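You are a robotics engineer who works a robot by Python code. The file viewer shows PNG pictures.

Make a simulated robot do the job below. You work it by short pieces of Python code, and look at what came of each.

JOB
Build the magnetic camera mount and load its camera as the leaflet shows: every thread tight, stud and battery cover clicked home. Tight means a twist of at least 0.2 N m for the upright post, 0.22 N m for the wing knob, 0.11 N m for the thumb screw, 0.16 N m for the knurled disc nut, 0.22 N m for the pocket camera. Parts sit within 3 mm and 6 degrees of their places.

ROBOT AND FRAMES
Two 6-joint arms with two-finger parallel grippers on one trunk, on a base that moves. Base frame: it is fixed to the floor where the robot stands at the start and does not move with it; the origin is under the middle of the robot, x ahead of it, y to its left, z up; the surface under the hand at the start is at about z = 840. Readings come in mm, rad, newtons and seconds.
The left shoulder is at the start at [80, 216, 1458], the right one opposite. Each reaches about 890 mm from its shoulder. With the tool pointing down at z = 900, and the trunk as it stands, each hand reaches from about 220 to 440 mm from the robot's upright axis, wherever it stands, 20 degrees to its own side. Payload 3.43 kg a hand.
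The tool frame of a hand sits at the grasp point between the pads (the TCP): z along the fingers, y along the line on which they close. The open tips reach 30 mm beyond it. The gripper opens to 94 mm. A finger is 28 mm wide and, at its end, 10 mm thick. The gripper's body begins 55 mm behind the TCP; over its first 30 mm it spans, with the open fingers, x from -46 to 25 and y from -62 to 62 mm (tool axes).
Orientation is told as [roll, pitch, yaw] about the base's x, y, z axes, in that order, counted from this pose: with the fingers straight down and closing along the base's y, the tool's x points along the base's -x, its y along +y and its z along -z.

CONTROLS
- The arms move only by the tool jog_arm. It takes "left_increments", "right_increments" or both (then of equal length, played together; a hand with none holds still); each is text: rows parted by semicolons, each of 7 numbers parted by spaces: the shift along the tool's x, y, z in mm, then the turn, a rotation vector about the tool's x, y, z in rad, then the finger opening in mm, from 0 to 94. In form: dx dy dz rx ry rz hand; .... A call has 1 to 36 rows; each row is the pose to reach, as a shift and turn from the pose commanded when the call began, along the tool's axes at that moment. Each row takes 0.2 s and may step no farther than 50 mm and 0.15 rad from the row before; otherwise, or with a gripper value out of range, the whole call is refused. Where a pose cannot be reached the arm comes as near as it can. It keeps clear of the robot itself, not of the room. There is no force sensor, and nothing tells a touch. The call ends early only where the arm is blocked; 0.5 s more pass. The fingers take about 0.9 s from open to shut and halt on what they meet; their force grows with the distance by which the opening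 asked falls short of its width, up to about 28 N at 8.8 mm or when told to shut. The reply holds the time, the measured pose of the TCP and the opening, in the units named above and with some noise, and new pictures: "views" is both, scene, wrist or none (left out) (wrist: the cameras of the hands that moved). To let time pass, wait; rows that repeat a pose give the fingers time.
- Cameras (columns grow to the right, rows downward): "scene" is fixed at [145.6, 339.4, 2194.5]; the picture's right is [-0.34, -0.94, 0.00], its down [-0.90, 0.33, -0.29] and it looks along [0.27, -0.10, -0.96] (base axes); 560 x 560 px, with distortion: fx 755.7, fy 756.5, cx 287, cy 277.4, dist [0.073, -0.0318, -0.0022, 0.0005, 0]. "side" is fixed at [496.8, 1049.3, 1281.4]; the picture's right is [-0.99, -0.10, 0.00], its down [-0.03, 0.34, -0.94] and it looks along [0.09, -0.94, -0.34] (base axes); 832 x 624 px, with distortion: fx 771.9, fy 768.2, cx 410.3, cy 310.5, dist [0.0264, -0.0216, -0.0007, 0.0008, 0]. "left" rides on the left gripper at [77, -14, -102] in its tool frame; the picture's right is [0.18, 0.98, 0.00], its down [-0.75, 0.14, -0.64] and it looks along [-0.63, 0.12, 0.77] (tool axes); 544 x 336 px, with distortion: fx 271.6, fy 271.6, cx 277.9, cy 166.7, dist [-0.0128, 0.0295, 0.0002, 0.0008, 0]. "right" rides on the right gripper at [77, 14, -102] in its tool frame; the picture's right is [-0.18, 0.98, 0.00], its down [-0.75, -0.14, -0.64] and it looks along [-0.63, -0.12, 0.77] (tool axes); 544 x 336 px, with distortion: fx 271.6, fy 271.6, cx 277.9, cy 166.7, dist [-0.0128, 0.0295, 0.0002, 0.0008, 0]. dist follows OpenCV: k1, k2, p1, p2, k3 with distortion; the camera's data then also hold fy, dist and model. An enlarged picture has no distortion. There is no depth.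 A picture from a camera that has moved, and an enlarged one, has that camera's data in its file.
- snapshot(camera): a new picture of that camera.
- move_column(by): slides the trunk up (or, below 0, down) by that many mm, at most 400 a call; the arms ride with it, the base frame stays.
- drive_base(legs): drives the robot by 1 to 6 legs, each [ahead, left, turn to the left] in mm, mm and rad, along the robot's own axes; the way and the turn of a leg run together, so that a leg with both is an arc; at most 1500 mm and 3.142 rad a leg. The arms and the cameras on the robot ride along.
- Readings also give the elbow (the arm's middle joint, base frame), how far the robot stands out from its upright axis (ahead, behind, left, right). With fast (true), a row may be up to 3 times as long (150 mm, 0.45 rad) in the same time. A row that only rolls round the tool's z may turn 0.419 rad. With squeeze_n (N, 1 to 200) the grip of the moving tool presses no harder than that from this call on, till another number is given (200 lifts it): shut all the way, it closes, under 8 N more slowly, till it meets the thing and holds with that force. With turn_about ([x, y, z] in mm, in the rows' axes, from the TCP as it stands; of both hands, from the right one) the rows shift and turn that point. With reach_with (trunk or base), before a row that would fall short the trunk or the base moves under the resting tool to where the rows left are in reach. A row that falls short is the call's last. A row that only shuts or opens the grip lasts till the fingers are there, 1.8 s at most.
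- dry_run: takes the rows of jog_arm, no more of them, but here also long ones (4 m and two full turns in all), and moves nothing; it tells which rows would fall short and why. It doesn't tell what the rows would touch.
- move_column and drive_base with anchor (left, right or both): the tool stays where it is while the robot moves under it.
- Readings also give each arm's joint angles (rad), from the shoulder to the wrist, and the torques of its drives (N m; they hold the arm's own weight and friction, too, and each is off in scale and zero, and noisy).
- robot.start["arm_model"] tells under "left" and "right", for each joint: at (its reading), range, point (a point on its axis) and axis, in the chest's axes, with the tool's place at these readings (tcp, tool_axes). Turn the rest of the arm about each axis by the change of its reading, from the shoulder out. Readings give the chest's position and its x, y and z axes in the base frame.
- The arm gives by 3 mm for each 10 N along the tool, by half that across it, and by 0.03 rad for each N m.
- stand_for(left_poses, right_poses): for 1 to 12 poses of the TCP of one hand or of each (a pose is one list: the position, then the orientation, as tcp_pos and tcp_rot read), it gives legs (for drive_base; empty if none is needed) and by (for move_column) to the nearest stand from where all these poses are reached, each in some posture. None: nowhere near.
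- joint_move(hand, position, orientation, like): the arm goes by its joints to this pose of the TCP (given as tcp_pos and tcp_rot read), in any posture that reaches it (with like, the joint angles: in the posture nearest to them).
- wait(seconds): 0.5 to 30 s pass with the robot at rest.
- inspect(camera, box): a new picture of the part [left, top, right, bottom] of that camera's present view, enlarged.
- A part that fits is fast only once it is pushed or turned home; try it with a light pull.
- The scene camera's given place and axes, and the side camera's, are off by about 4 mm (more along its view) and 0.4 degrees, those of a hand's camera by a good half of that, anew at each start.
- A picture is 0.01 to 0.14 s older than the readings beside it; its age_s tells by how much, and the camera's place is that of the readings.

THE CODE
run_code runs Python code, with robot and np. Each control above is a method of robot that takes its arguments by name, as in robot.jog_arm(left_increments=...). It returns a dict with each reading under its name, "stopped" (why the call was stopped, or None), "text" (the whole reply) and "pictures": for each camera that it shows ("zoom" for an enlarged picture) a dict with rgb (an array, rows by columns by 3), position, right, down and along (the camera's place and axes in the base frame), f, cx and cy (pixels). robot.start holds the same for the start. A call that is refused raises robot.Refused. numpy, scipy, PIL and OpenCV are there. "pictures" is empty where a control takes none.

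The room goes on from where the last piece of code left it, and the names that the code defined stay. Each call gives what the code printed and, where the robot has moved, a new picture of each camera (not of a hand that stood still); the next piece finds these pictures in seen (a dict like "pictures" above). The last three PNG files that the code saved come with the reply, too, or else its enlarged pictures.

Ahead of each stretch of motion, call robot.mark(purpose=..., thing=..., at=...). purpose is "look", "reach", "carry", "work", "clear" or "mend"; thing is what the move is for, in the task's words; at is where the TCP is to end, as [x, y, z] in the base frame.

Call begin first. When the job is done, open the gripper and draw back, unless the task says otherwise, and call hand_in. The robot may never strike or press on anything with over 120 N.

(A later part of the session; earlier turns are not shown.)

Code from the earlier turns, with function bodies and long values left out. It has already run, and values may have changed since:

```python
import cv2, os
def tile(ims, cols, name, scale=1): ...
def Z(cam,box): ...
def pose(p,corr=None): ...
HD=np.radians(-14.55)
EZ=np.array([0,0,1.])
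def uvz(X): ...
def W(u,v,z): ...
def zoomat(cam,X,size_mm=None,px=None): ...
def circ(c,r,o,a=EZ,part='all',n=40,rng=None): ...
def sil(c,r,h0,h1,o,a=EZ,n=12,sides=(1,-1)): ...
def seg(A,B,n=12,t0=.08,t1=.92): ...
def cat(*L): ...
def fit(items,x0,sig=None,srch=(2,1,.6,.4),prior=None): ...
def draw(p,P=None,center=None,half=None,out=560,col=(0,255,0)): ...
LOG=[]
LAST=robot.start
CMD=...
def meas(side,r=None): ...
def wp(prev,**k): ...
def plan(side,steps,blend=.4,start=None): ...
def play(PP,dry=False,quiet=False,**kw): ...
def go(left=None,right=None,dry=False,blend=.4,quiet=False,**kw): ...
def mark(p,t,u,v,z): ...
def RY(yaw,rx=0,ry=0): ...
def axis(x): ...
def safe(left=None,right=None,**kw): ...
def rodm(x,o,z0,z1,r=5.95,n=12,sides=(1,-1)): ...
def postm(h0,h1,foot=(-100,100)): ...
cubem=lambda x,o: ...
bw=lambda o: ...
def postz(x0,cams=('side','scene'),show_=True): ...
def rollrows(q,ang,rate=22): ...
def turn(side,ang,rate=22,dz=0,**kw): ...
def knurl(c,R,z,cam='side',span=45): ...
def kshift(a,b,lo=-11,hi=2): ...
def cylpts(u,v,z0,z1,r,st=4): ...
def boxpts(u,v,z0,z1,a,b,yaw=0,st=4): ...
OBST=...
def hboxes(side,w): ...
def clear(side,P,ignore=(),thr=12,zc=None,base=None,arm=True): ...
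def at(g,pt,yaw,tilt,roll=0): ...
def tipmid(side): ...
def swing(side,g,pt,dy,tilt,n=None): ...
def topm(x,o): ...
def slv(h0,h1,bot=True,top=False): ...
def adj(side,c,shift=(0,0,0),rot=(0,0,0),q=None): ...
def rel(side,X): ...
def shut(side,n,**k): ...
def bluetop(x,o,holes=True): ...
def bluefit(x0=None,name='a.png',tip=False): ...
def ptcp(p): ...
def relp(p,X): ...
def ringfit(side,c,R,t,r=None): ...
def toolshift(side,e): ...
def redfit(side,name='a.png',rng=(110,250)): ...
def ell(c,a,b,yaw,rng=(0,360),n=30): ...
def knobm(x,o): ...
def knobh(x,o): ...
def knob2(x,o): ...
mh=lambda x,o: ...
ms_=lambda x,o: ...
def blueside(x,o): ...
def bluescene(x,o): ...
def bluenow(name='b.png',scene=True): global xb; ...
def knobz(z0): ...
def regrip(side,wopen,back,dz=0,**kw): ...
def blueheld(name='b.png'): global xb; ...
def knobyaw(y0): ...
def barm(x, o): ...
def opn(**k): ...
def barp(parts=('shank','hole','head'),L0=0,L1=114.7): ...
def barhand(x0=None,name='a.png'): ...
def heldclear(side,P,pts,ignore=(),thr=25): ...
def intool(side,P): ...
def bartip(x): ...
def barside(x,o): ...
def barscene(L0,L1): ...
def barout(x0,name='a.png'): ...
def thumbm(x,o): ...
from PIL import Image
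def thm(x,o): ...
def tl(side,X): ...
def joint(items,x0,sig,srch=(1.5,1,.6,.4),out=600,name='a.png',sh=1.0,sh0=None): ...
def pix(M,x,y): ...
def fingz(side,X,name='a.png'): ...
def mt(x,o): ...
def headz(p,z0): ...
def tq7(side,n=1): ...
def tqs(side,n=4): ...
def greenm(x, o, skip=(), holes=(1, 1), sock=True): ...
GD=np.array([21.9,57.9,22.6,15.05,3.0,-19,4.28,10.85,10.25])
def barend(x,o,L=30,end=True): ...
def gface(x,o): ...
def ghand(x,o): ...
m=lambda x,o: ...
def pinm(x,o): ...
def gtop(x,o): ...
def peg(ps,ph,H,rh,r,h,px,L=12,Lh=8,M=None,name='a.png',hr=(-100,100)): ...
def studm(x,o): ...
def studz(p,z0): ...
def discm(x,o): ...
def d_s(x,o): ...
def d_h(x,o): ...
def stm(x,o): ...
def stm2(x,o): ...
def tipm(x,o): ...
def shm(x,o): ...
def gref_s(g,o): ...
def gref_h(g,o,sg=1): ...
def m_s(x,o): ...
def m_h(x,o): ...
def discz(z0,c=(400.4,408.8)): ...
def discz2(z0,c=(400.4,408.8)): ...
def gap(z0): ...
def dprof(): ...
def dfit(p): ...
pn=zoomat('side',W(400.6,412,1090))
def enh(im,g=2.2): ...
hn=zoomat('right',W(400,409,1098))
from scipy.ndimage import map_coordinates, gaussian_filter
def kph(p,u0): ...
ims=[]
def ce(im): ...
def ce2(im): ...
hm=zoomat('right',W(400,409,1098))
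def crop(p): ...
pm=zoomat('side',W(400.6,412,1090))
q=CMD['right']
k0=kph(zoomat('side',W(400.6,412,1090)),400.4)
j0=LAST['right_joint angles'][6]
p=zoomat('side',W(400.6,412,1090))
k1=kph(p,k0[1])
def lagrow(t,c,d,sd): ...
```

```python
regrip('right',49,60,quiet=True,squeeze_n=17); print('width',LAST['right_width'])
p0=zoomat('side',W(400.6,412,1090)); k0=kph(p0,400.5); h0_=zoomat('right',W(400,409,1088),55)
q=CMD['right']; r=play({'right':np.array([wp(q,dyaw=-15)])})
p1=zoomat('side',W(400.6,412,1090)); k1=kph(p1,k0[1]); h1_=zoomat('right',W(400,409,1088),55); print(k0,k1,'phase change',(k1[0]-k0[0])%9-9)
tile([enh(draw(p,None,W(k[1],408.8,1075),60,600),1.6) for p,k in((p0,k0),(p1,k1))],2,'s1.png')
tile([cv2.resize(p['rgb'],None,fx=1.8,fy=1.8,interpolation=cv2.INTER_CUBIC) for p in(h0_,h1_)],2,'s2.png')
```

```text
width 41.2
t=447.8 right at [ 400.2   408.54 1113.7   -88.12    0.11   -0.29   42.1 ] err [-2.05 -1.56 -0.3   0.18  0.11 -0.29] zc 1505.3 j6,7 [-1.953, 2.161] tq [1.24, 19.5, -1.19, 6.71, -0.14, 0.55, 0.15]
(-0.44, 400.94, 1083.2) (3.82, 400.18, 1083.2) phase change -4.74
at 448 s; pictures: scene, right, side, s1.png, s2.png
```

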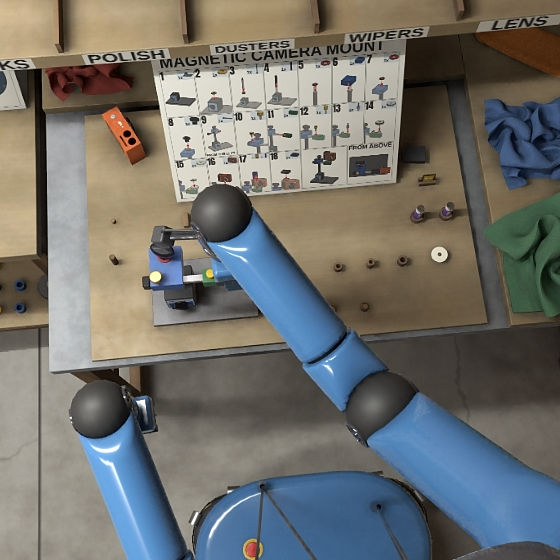

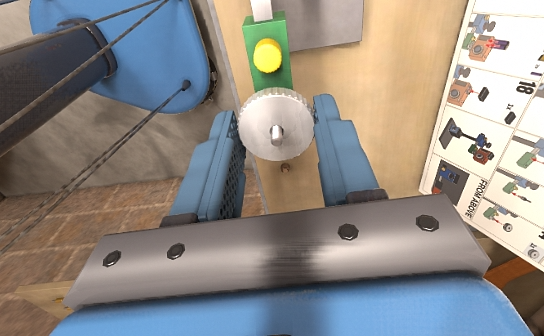

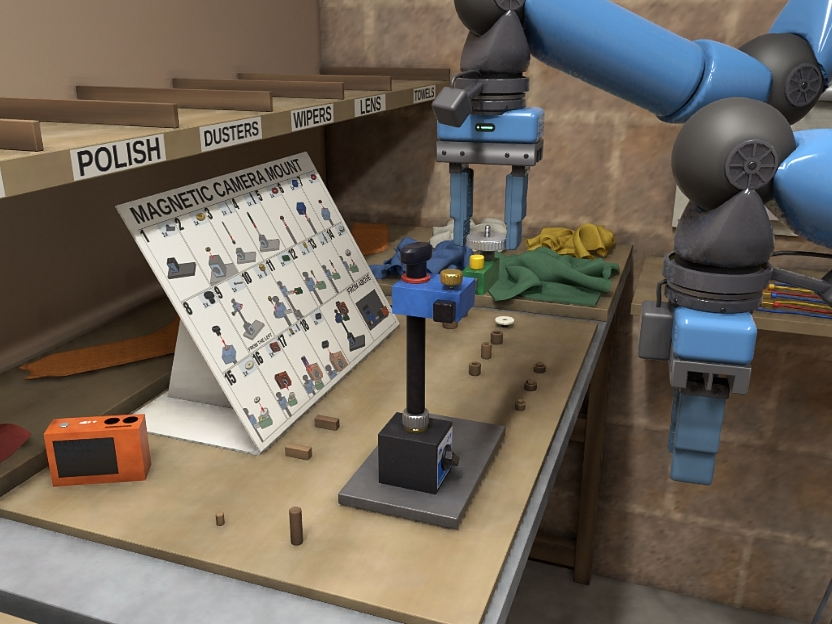

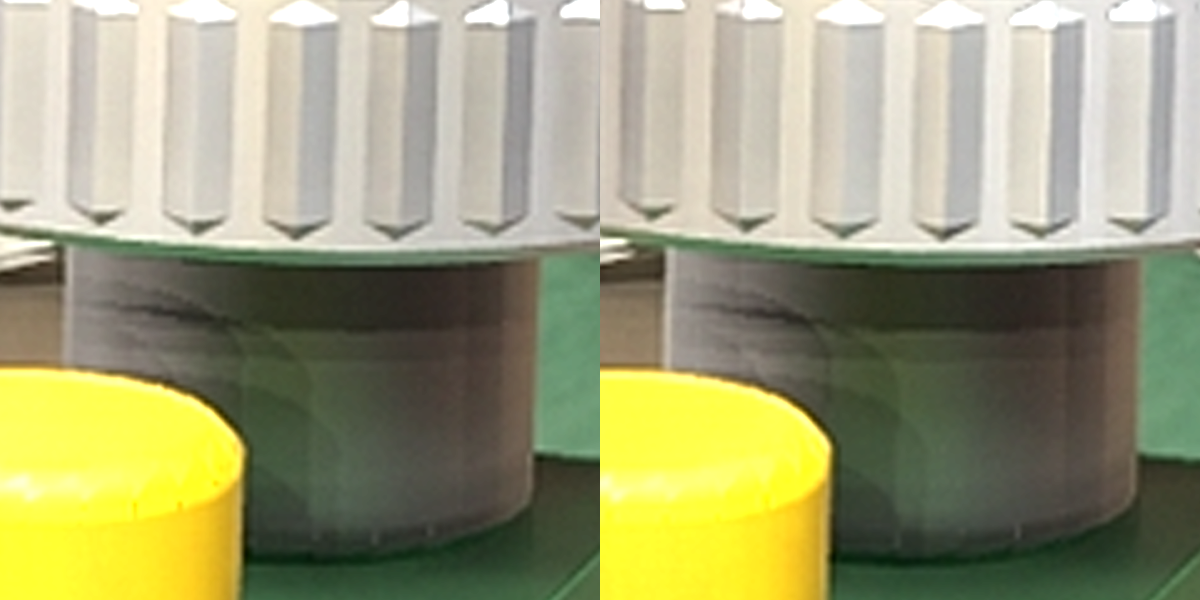

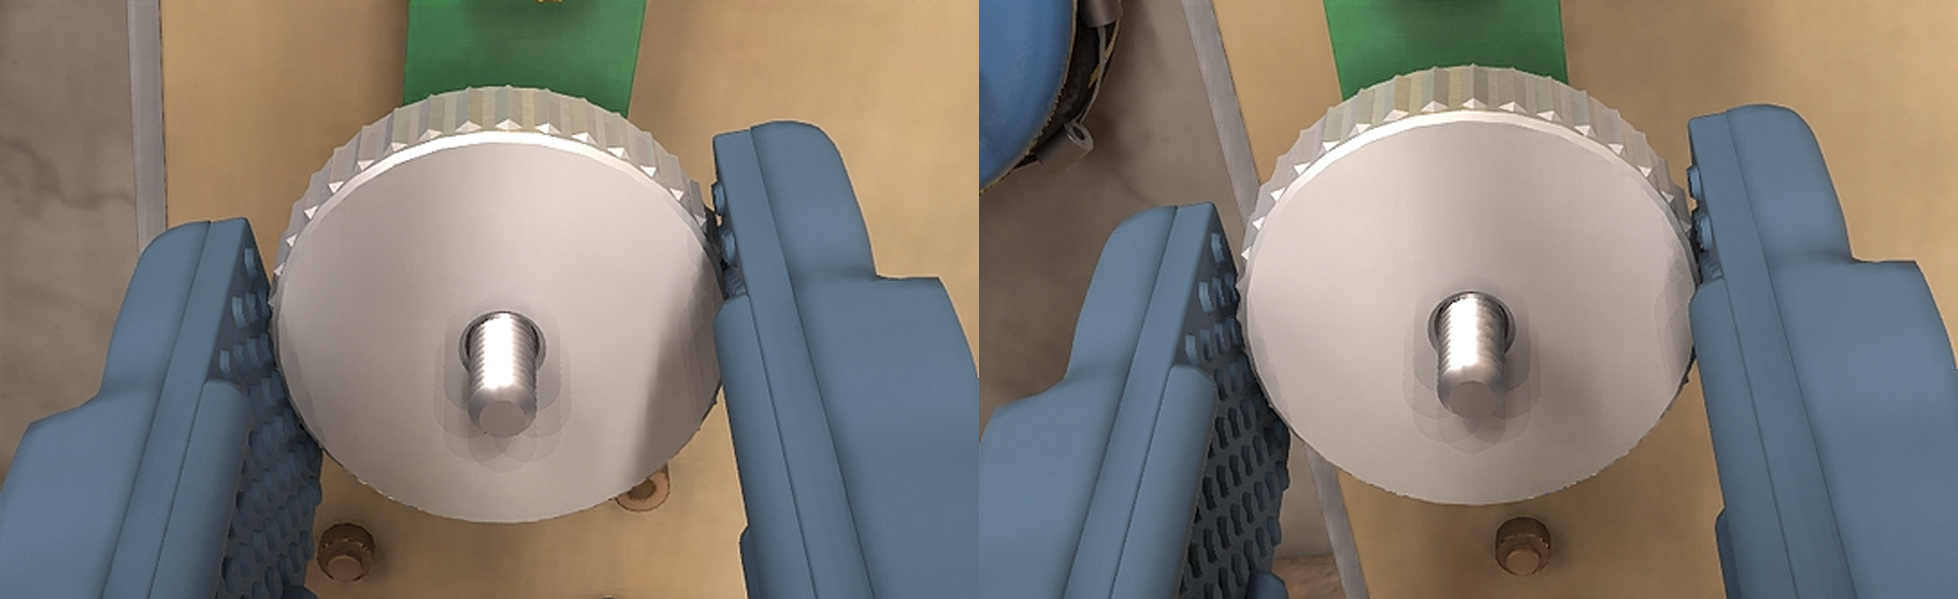

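```python
safe(right=[dict(dz=2.4,t=.2),dict(t=.2)])
p2=zoomat('side',W(400.6,412,1090))
tile([enh(draw(p,None,W(400.3,408.8,1075),70,600),1.6) for p in(p1,p2)],2,'s1.png')
```

```text
t=448.7 right at [ 400.13  408.42 1112.9   -88.07    0.46   -0.23   42.1 ] err [-2.12 -1.68 -3.5   0.23  0.46 -0.23] zc 1505.9 j6,7 [-1.955, 2.161] tq [0.41, 21.28, -1.25, 7.75, 0.24, 0.58, 0.11]
at 449 s; pictures: scene, side, s1.png
```

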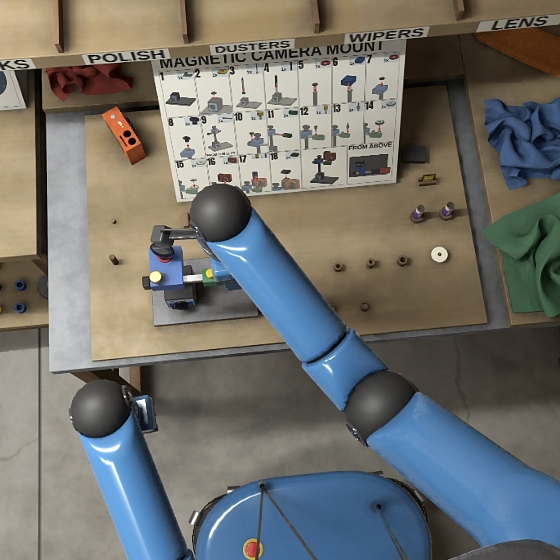

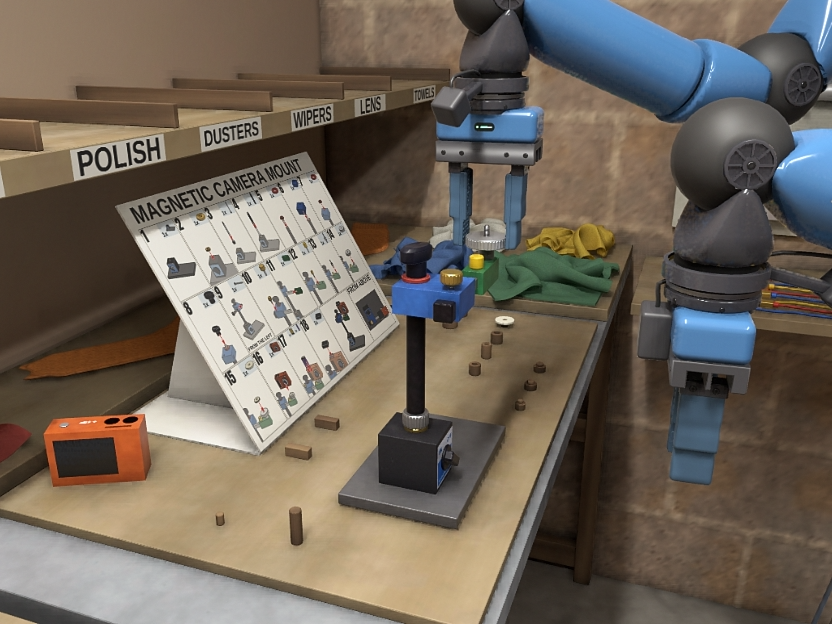

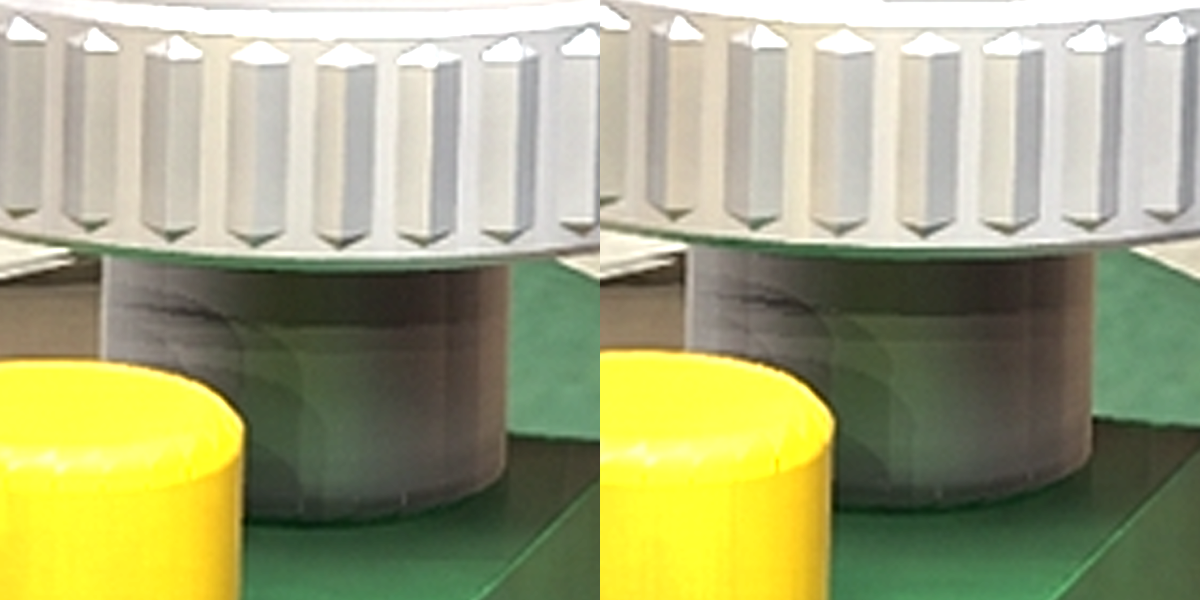

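```python
OBST['disc']=cylpts(400.4,408.8,1082,1091.8,21.5)
mark('clear','knurled disc nut',405,370,1122)
play({'right':np.array([wp(CMD['right'],dz=-2,w=52)])},quiet=True)
st=[dict(dv=-8,dz=8,sp=80),dict(u=405,v=362,z=1120,yaw=-84,sp=160),dict(u=452,v=110,z=1000,yaw=-55,w=44),dict(u=463.8,v=34.8,z=920,yaw=-45,sp=180),dict(t=.3)]
P=plan('right',st); clear('right',P,thr=20)
mark('reach','white washer',462.5,33.7,890)
safe(right=st)
def wm(x,o):
    c=W(*x[:3]); return cat(circ(c,x[3],o,n=16,rng=(100,260)),circ(c-EZ*x[4],x[3],o,n=14,rng=(-70,70)),circ(c,x[5],o,n=14))
it=[(zoomat(c,W(462.5,33.7,863)),wm) for c in('side','right')]
x=joint(it,[463,33.9,864.2,14.7,3.2,4],[.4,.4,.4,.3,.4,.5],srch=(2,1.5,1,.6,.4)); e=tl('right',x); print(e)
it3=[(zoomat(c,W(400.5,408.7,1100)),tipm) for c in('side','scene')]
TIP=fit(it3,[400.8,408.6,1102.7,1.94],[1,1,1,.1],srch=(1.5,1,.6,.4,.3)); print(TIP,fit.rms); tile([draw(p,m(TIP,pose(p)[0])[0],W(*TIP[:3]),40,400) for p,m in it3],2,'b.png')
```

```text
clearance right {'stud': (16.8, 'f-', 0.0), 'disc': (2.6, 'f-', 0.5)}
t=452.8 right at [462.08  34.39 921.1  -45.15  -0.23   0.06  44.5 ] err [-1.72 -0.41  1.1  -0.15 -0.23  0.06] zc 1506.1 j6,7 [-1.443, 0.684] tq [0.59, 16.72, -1.24, 7.04, 0.0, 0.13, 0.1]
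fit [463.43  33.86 864.23  14.76   3.28   3.44] shift {'right': array([ 0.35, -0.89,  0.47])} rms 0.12 (88, 88)
[-1.42  0.68 56.16]
[ 401.03  409.21 1101.82    1.91] 0.09756443548357899
at 453 s; pictures: scene, right, side, a.png, b.png
```

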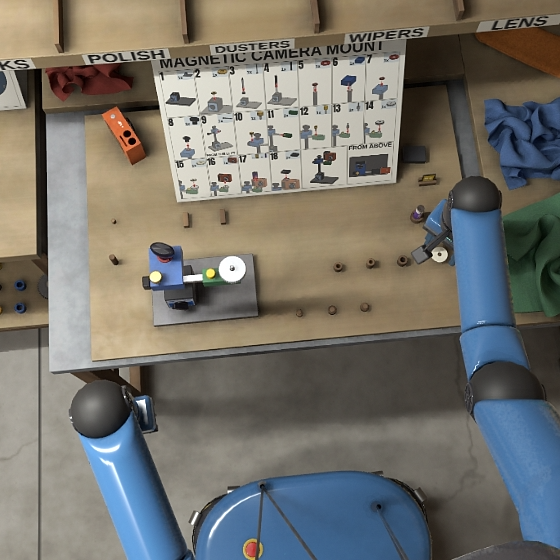

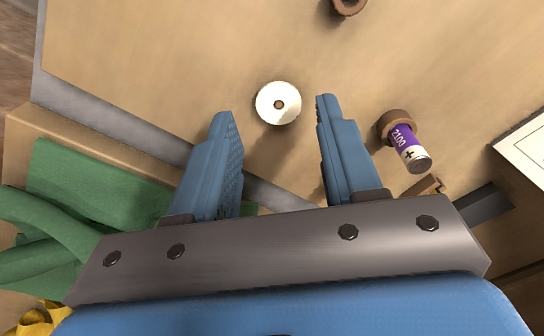

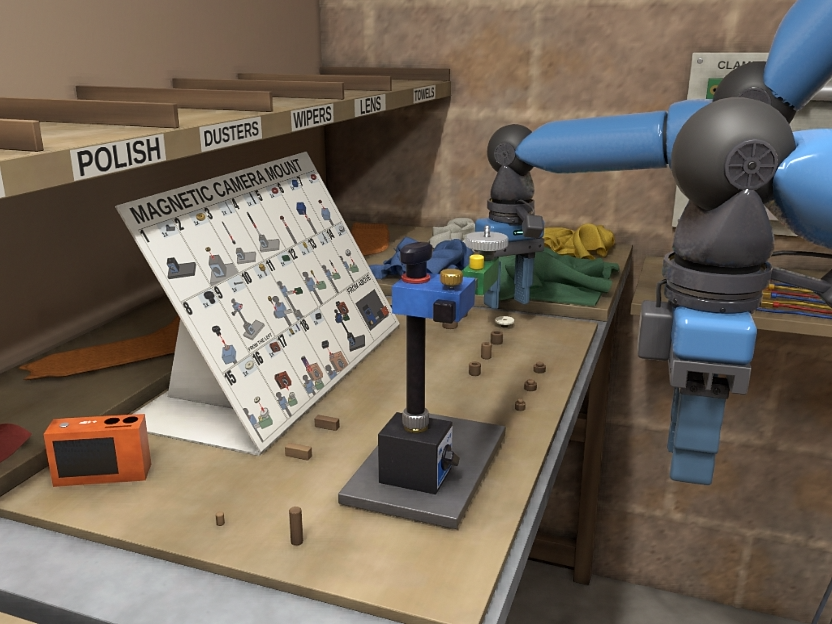

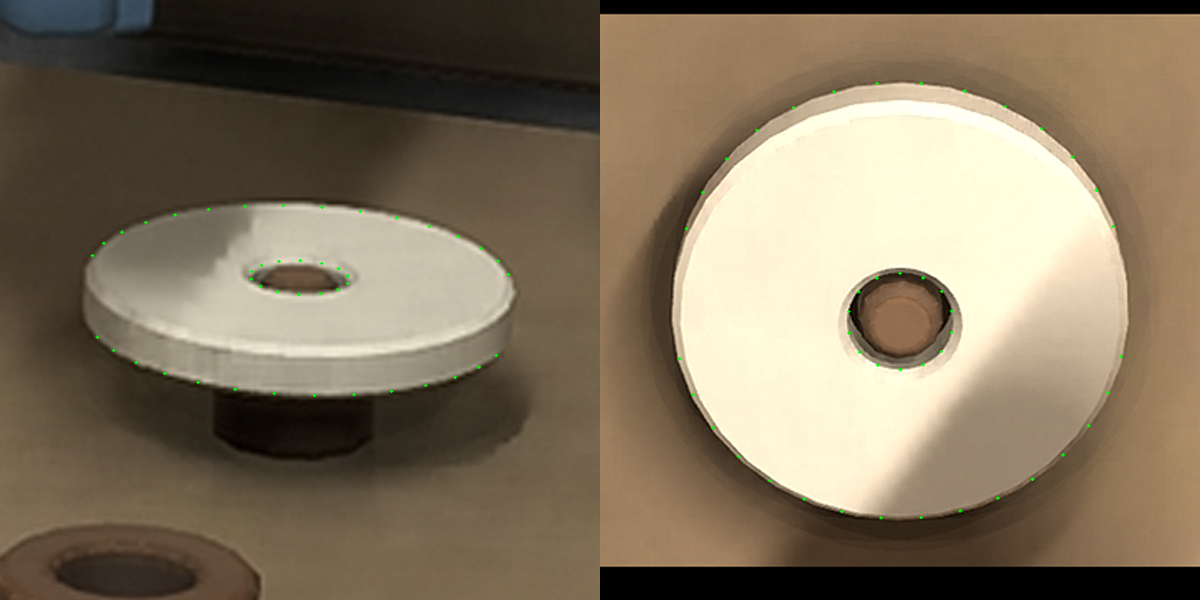

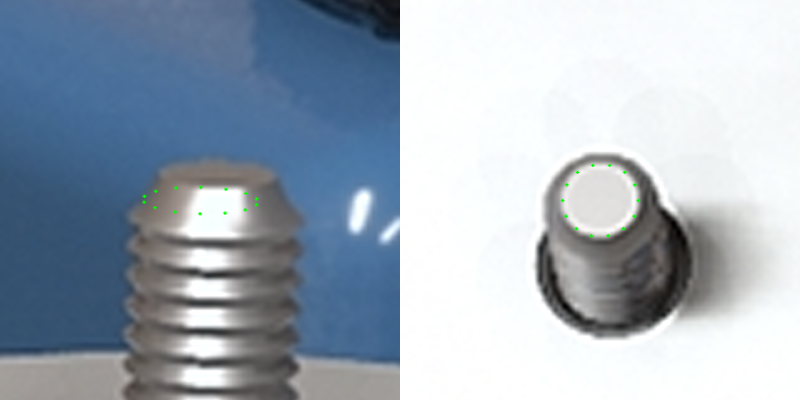

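```python
TIP=np.array([400.7,409.0,1102.7]); sft=toolshift('right',e-[0,0,25.8])
safe(right=[dict(du=sft['du'],dv=sft['dv'],dz=-12,sp=90,w=40),dict(dz=sft['dz']+12,w=38,sp=60)])
shut('right',14)
it=[(zoomat('right',W(463.4,33.9,863)),lambda x,o:cat(circ(W(*x[:3])-EZ*3.28,14.76,o,n=14,rng=(-50,50)),circ(W(*x[:3]),14.76,o,n=10,rng=(140,220)),circ(W(*x[:3]),3.44,o,n=12)))]
x=joint(it,[463.43,33.86,864.23],[.01,.01,.01],srch=(2,1.5,1,.6,.4),sh=2,name='b.png'); ew=tl('right',x); print(ew)
del OBST['white']
mark('carry','white washer',400.7,409,1123)
st=[dict(dz=16,sp=60),dict(u=440,v=200,z=1040),dict(u=425,v=365,z=1128),dict(u=415,v=388,z=1136.5,sp=120),dict(u=402,v=410.2,z=1136,sp=100),dict(t=.3)]
P=plan('right',st); P[:,6]=30; clear('right',P,thr=20); heldclear('right',P,cylpts(0,0,25.5,29.5,15,3))
go(right=st,dry=True)
```

```text
t=454.2 right at [462.79  33.23 889.9  -45.15  -0.23  -0.06  38.1 ] err [-2.49 -1.04  0.26 -0.15 -0.23 -0.06] zc 1506.1 j6,7 [-1.309, 0.682] tq [0.67, 17.49, -1.22, 6.81, 0.07, 0.16, 0.11]
t=455.5 right at [463.11  33.21 889.5  -45.15  -0.29  -0.06  28.9 ] err [-2.17 -1.07 -0.14 -0.15 -0.29 -0.06] zc 1506.1 j6,7 [-1.306, 0.682] tq [0.95, 17.53, -1.19, 6.17, 0.12, 0.3, 0.05]
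fit [463.43  33.86 864.23] shift {'right': array([ 0.08, -1.29, -0.1 ])} rms 0.11 (34, 36)
[-0.17  0.11 25.62]
clearance right {'table': (10.6, 'f+', 0.0), 'stud': (10.1, 'f+', 12.5), 'disc': (8.6, 'f+', 11.5)}
held {'table': (11.1, np.float64(0.0)), 'stud': (3.3, np.float64(12.7)), 'disc': (10.0, np.float64(11.7))}
17 rows: every row is in reach
at 456 s; pictures: scene, right, side, b.png
```

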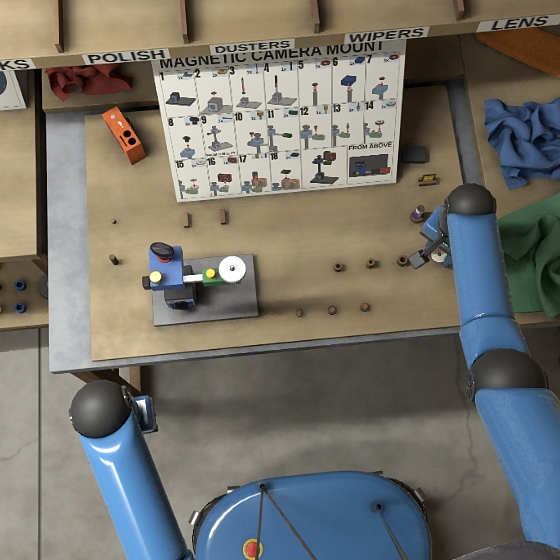

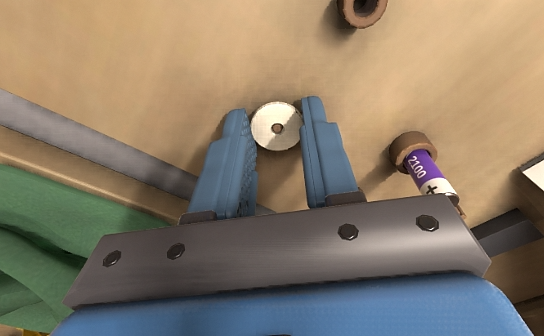

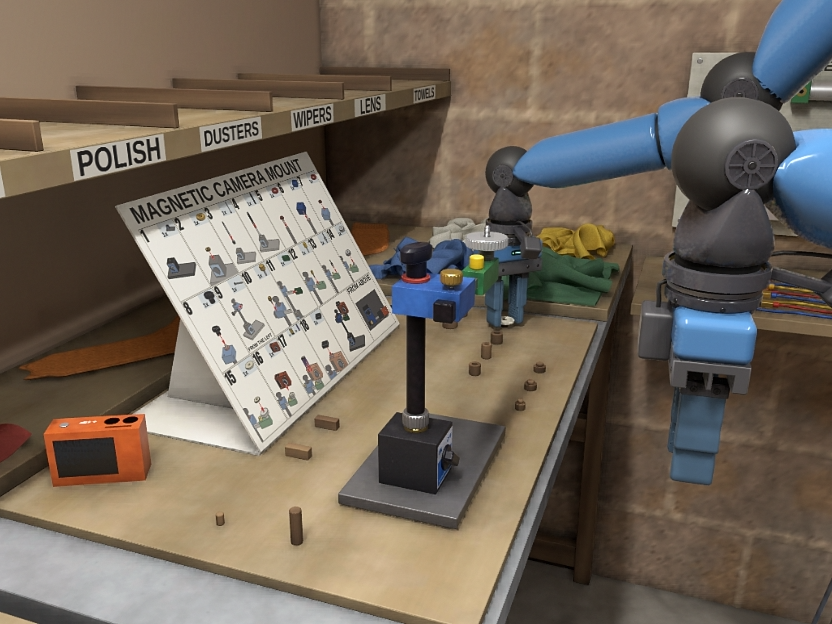

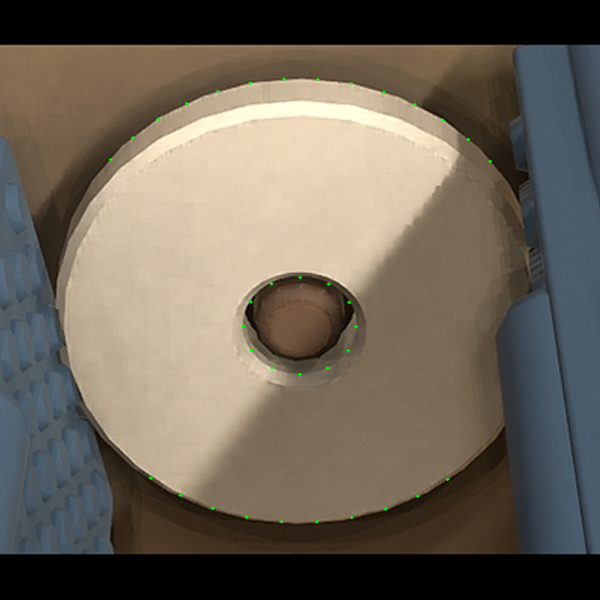

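```python
safe(right=st)
ps=zoomat('side',W(400.6,409,1100)); ph=zoomat('right',W(400.6,409,1100),60)
def m_s(x,o):
    c=W(*x[:3]); return cat(circ(c-EZ*3.28,14.76,o,n=10,rng=(-15,45)),circ(c,14.76,o,n=10,rng=(160,215)),circ(W(x[3],409,1091.75),20.4,o,n=20,rng=(-80,80)),sil(W(x[3],409,1091.75),21.45,-7,-2,o,n=5))
def m_h(x,o):
    c=W(*x[:3]); d=W(x[3],409,1091.75); return cat(circ(c-EZ*3.28,14.76,o,n=14,rng=(-50,50)),circ(c,14.76,o,n=10,rng=(140,220)),circ(d,20.32,o,n=20,rng=(-60,60)))
x=joint([(ps,m_s),(ph,m_h)],[400.7,409,1110,400.6],[2,2,1.5,1],srch=(2,1.5,1,.6,.4),out=800,sh=1.5)
print('washer-stud',x[:3]-[x[3],409,1102.7],'in tool',tl('right',x))
```

```text
t=459.3 right at [ 401.31  408.63 1134.4   -45.15   -0.29   -0.06   28.9 ] err [-0.69 -1.57 -1.6  -0.15 -0.29 -0.06] zc 1506.1 j6,7 [-2.007, 1.41] tq [0.92, 19.86, -1.21, 6.56, 0.07, 0.32, 0.05]
fit [ 400.88  406.34 1108.54  400.57] shift {'right': array([1.79, 0.55, 1.25])} rms 0.09 (91, 94)
washer-stud [ 0.31 -2.66  5.84] in tool [ 0.01  0.13 25.21]
at 459 s; pictures: scene, right, side, a.png
```

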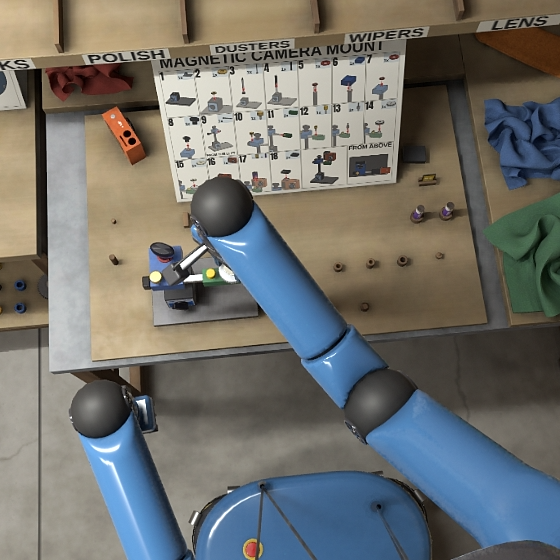

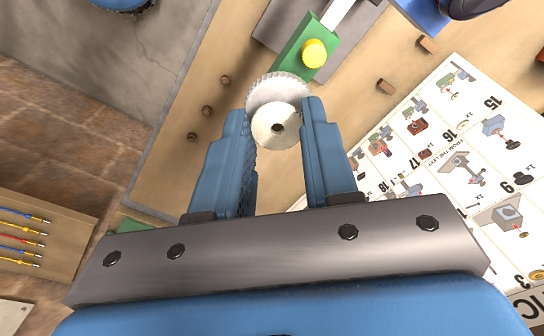

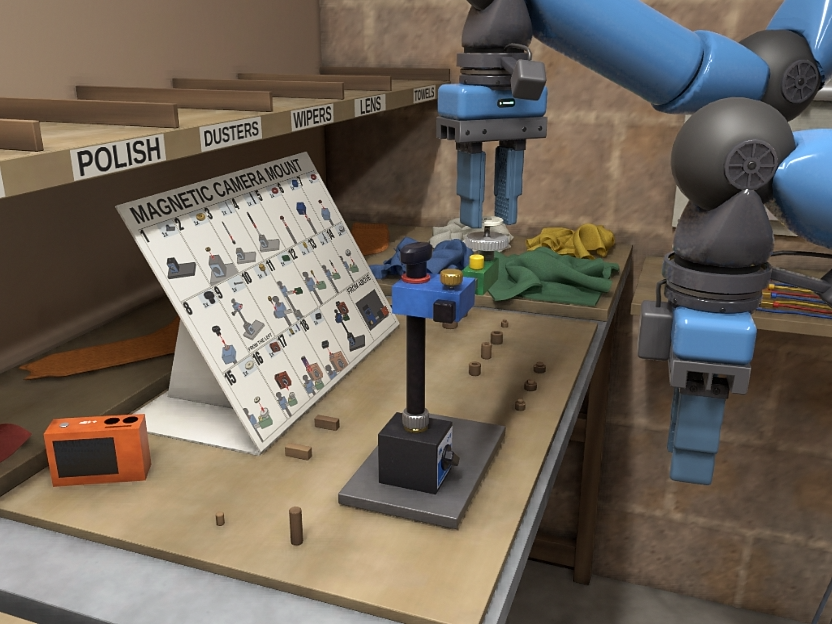

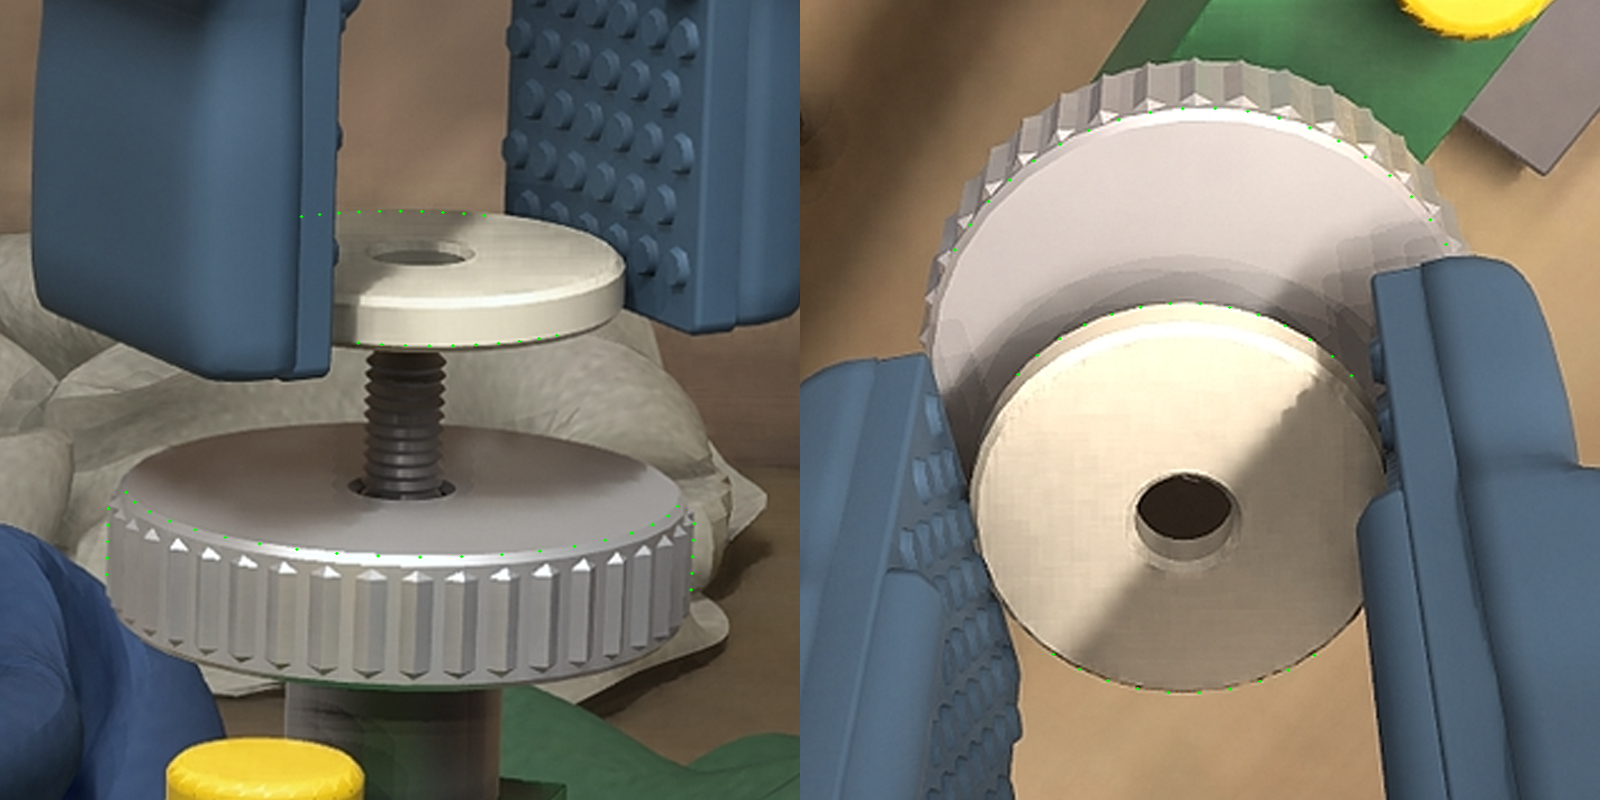

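```python
ph=zoomat('right',W(400.6,414,1095),95)
def m_h(x,o):
    c=W(*x[:3]); d=W(x[3],409,1091.75); R=RY(-.3); g=W(x[3]+.1,427.9,1067.7); a=R[:,0]; l=R[:,1]; w=GD[0]/2
    return cat(circ(c-EZ*3.28,14.76,o,n=14,rng=(-50,50)),circ(c,14.76,o,n=10,rng=(140,220)),circ(d,20.32,o,n=20,rng=(-60,60)),circ(d-EZ*.7,21,o,n=20,rng=(-60,60)),
      seg(g+a*w+l*29,g+a*w+l*5,8),seg(g-a*w+l*29,g-a*w+l*5,8),seg(g+a*w+l*29,g-a*w+l*29,8))
x=joint([(ps,m_s),(ph,m_h)],[400.4,407.6,1108.8,400.6],[2,2,1.5,1],srch=(1,.6,.4,.25),out=800,sh=1.5,sh0={'right':[2.2,-.6,1]})
print('washer-stud',x[:3]-[x[3],409,1102.7],'in tool',tl('right',x))
```

```text
fit [ 400.39  407.1  1108.76  400.57] shift {'right': array([ 2.21, -0.22,  1.04])} rms 0.20 (123, 138)
washer-stud [-0.17 -1.9   6.06] in tool [ 0.05  0.07 25.19]
at 459 s; pictures: a.png
```

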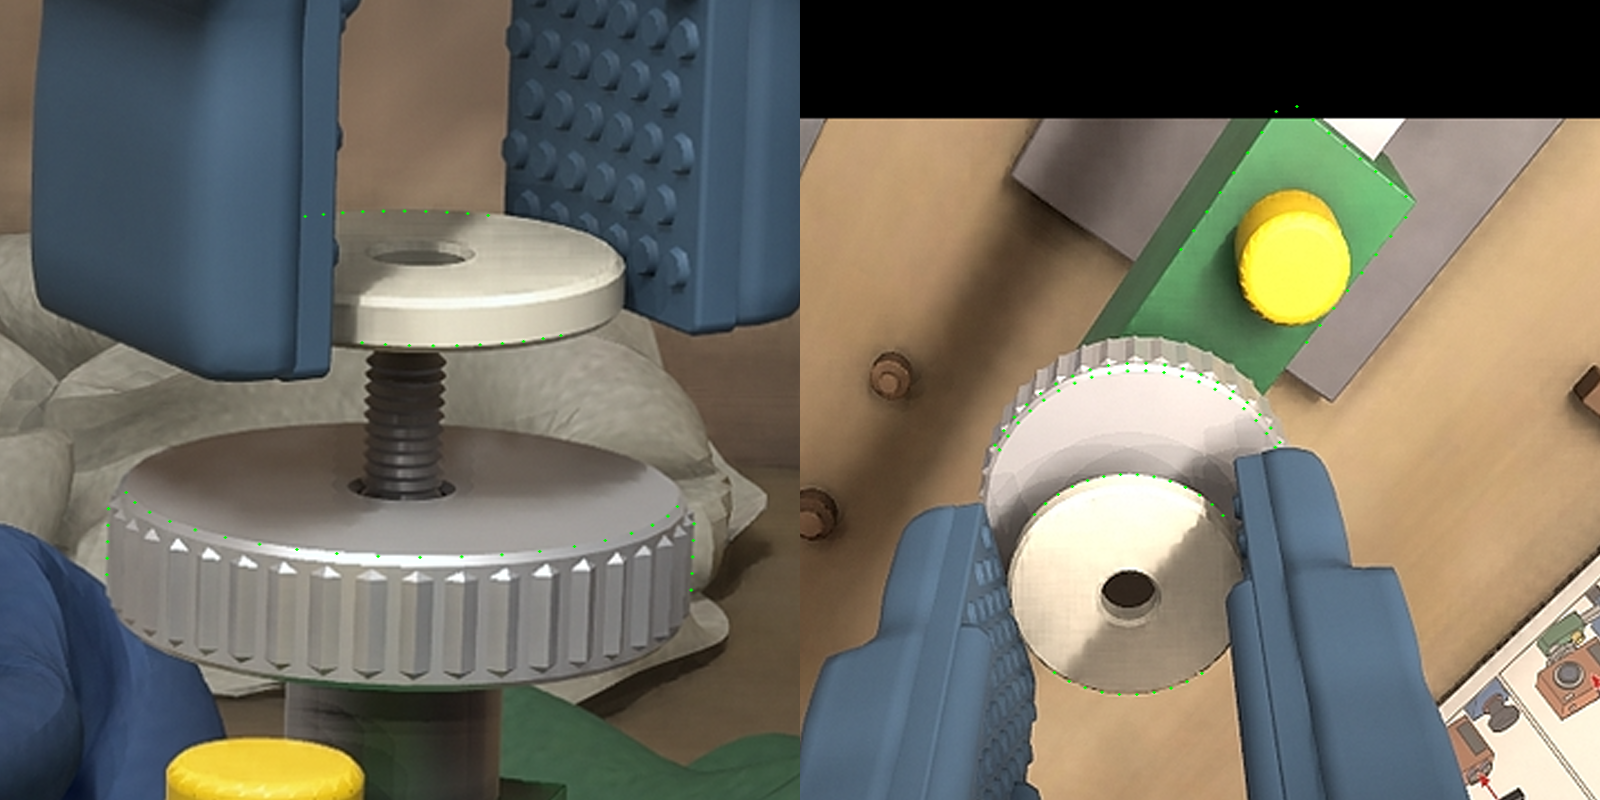

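```python
safe(right=[dict(du=.2,dv=1.7,t=.3),dict(dz=-12,sp=25),dict(t=.2)])
p=zoomat('side',W(400.6,409,1095)); tile([draw(p,None,W(400.6,409,1095),150,700)],1,'a.png')
```

```text
t=460.7 right at [ 400.67  410.32 1123.5   -45.15   -0.29   -0.06   28.9 ] err [-1.53 -1.58 -0.5  -0.15 -0.29 -0.06] zc 1506.1 j6,7 [-1.972, 1.412] tq [1.02, 18.91, -1.38, 7.12, 0.08, 0.29, 0.06]
at 461 s; pictures: scene, right, side, a.png
```

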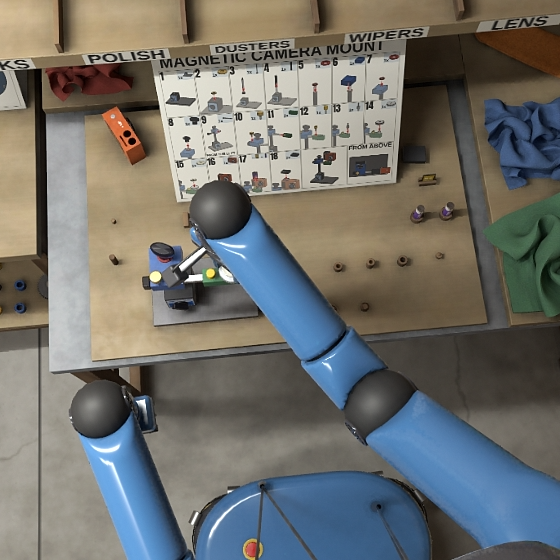

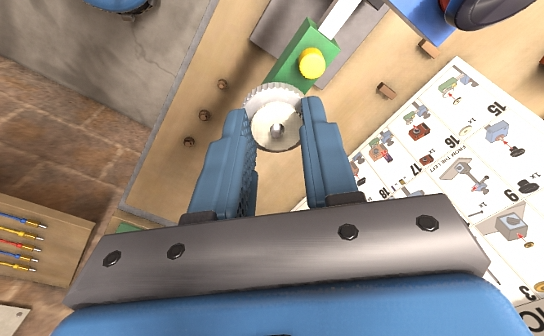

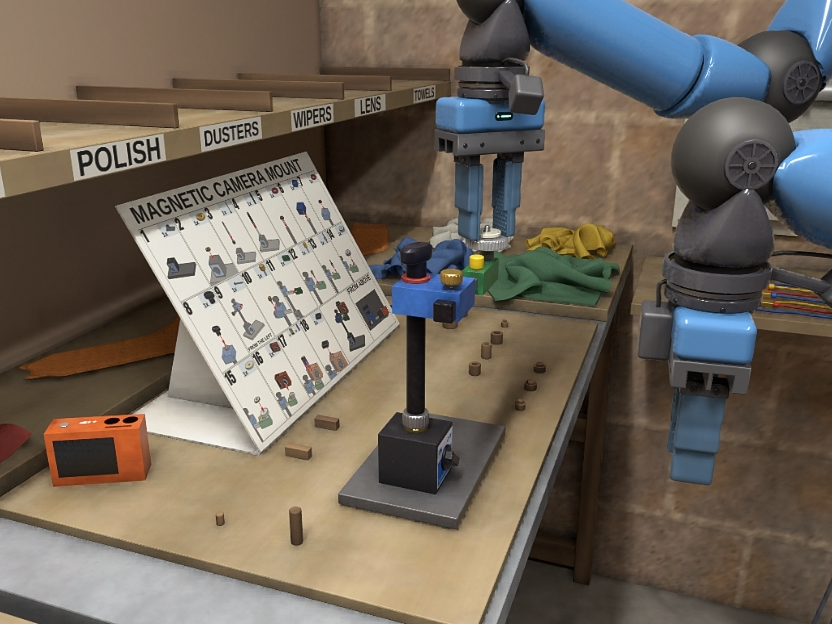

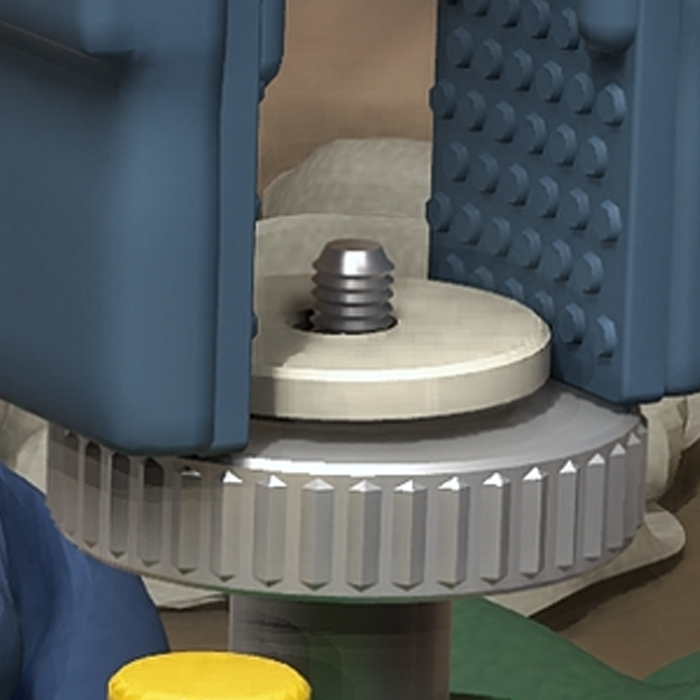

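```python
mark('clear','white washer',410,370,1125)
opn(right=40)
print([(round(t),d['stands out'],np.round(uvz(np.array([*d['robot x, y, heading'][:2],0]))[:2]).tolist(),round(np.degrees(d['robot x, y, heading'][2]-HD))) for t,c,d in LOG[::14]])
s=dict(robot.snapshot(camera='scene')['pictures']['scene'],cam='scene')
p=Z('scene',[140,400,460,560]); Image.fromarray(p['rgb']).resize((1400,int(1400*p['rgb'].shape[0]/p['rgb'].shape[1])),Image.LANCZOS).save('s1.png'); pbase=p; print(p['rgb'].shape)
tile([zoomat('side',W(749,601,880),130)['rgb'],zoomat('scene',W(749,601,890),150)['rgb']],2,'s2.png')
```

```text
[(5, [603.0, 355.0, 508.0, 320.0], [-135.0, 674.0], -15), (33, [689.0, 355.0, 346.0, 339.0], [-135.0, 674.0], -15), (81, [658.0, 355.0, 346.0, 339.0], [-135.0, 674.0], -15), (113, [792.0, 355.0, 346.0, 320.0], [-135.0, 674.0], -15), (147, [793.0, 355.0, 346.0, 396.0], [-135.0, 674.0], -15), (185, [696.0, 355.0, 346.0, 449.0], [-135.0, 674.0], -15), (232, [652.0, 355.0, 346.0, 320.0], [-135.0, 674.0], -15), (262, [518.0, 372.0, 350.0, 369.0], [-129.0, 302.0], 0), (315, [610.0, 372.0, 350.0, 369.0], [-129.0, 302.0], 0), (335, [583.0, 372.0, 350.0, 369.0], [-129.0, 302.0], 0), (362, [583.0, 372.0, 350.0, 369.0], [-129.0, 302.0], 0), (395, [618.0, 372.0, 350.0, 369.0], [-129.0, 302.0], 0), (436, [583.0, 372.0, 350.0, 369.0], [-129.0, 302.0], 0), (448, [583.0, 372.0, 350.0, 369.0], [-129.0, 302.0], 0)]
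(560, 560, 3)
at 462 s; pictures: scene, right, side, s1.png, s2.png
```

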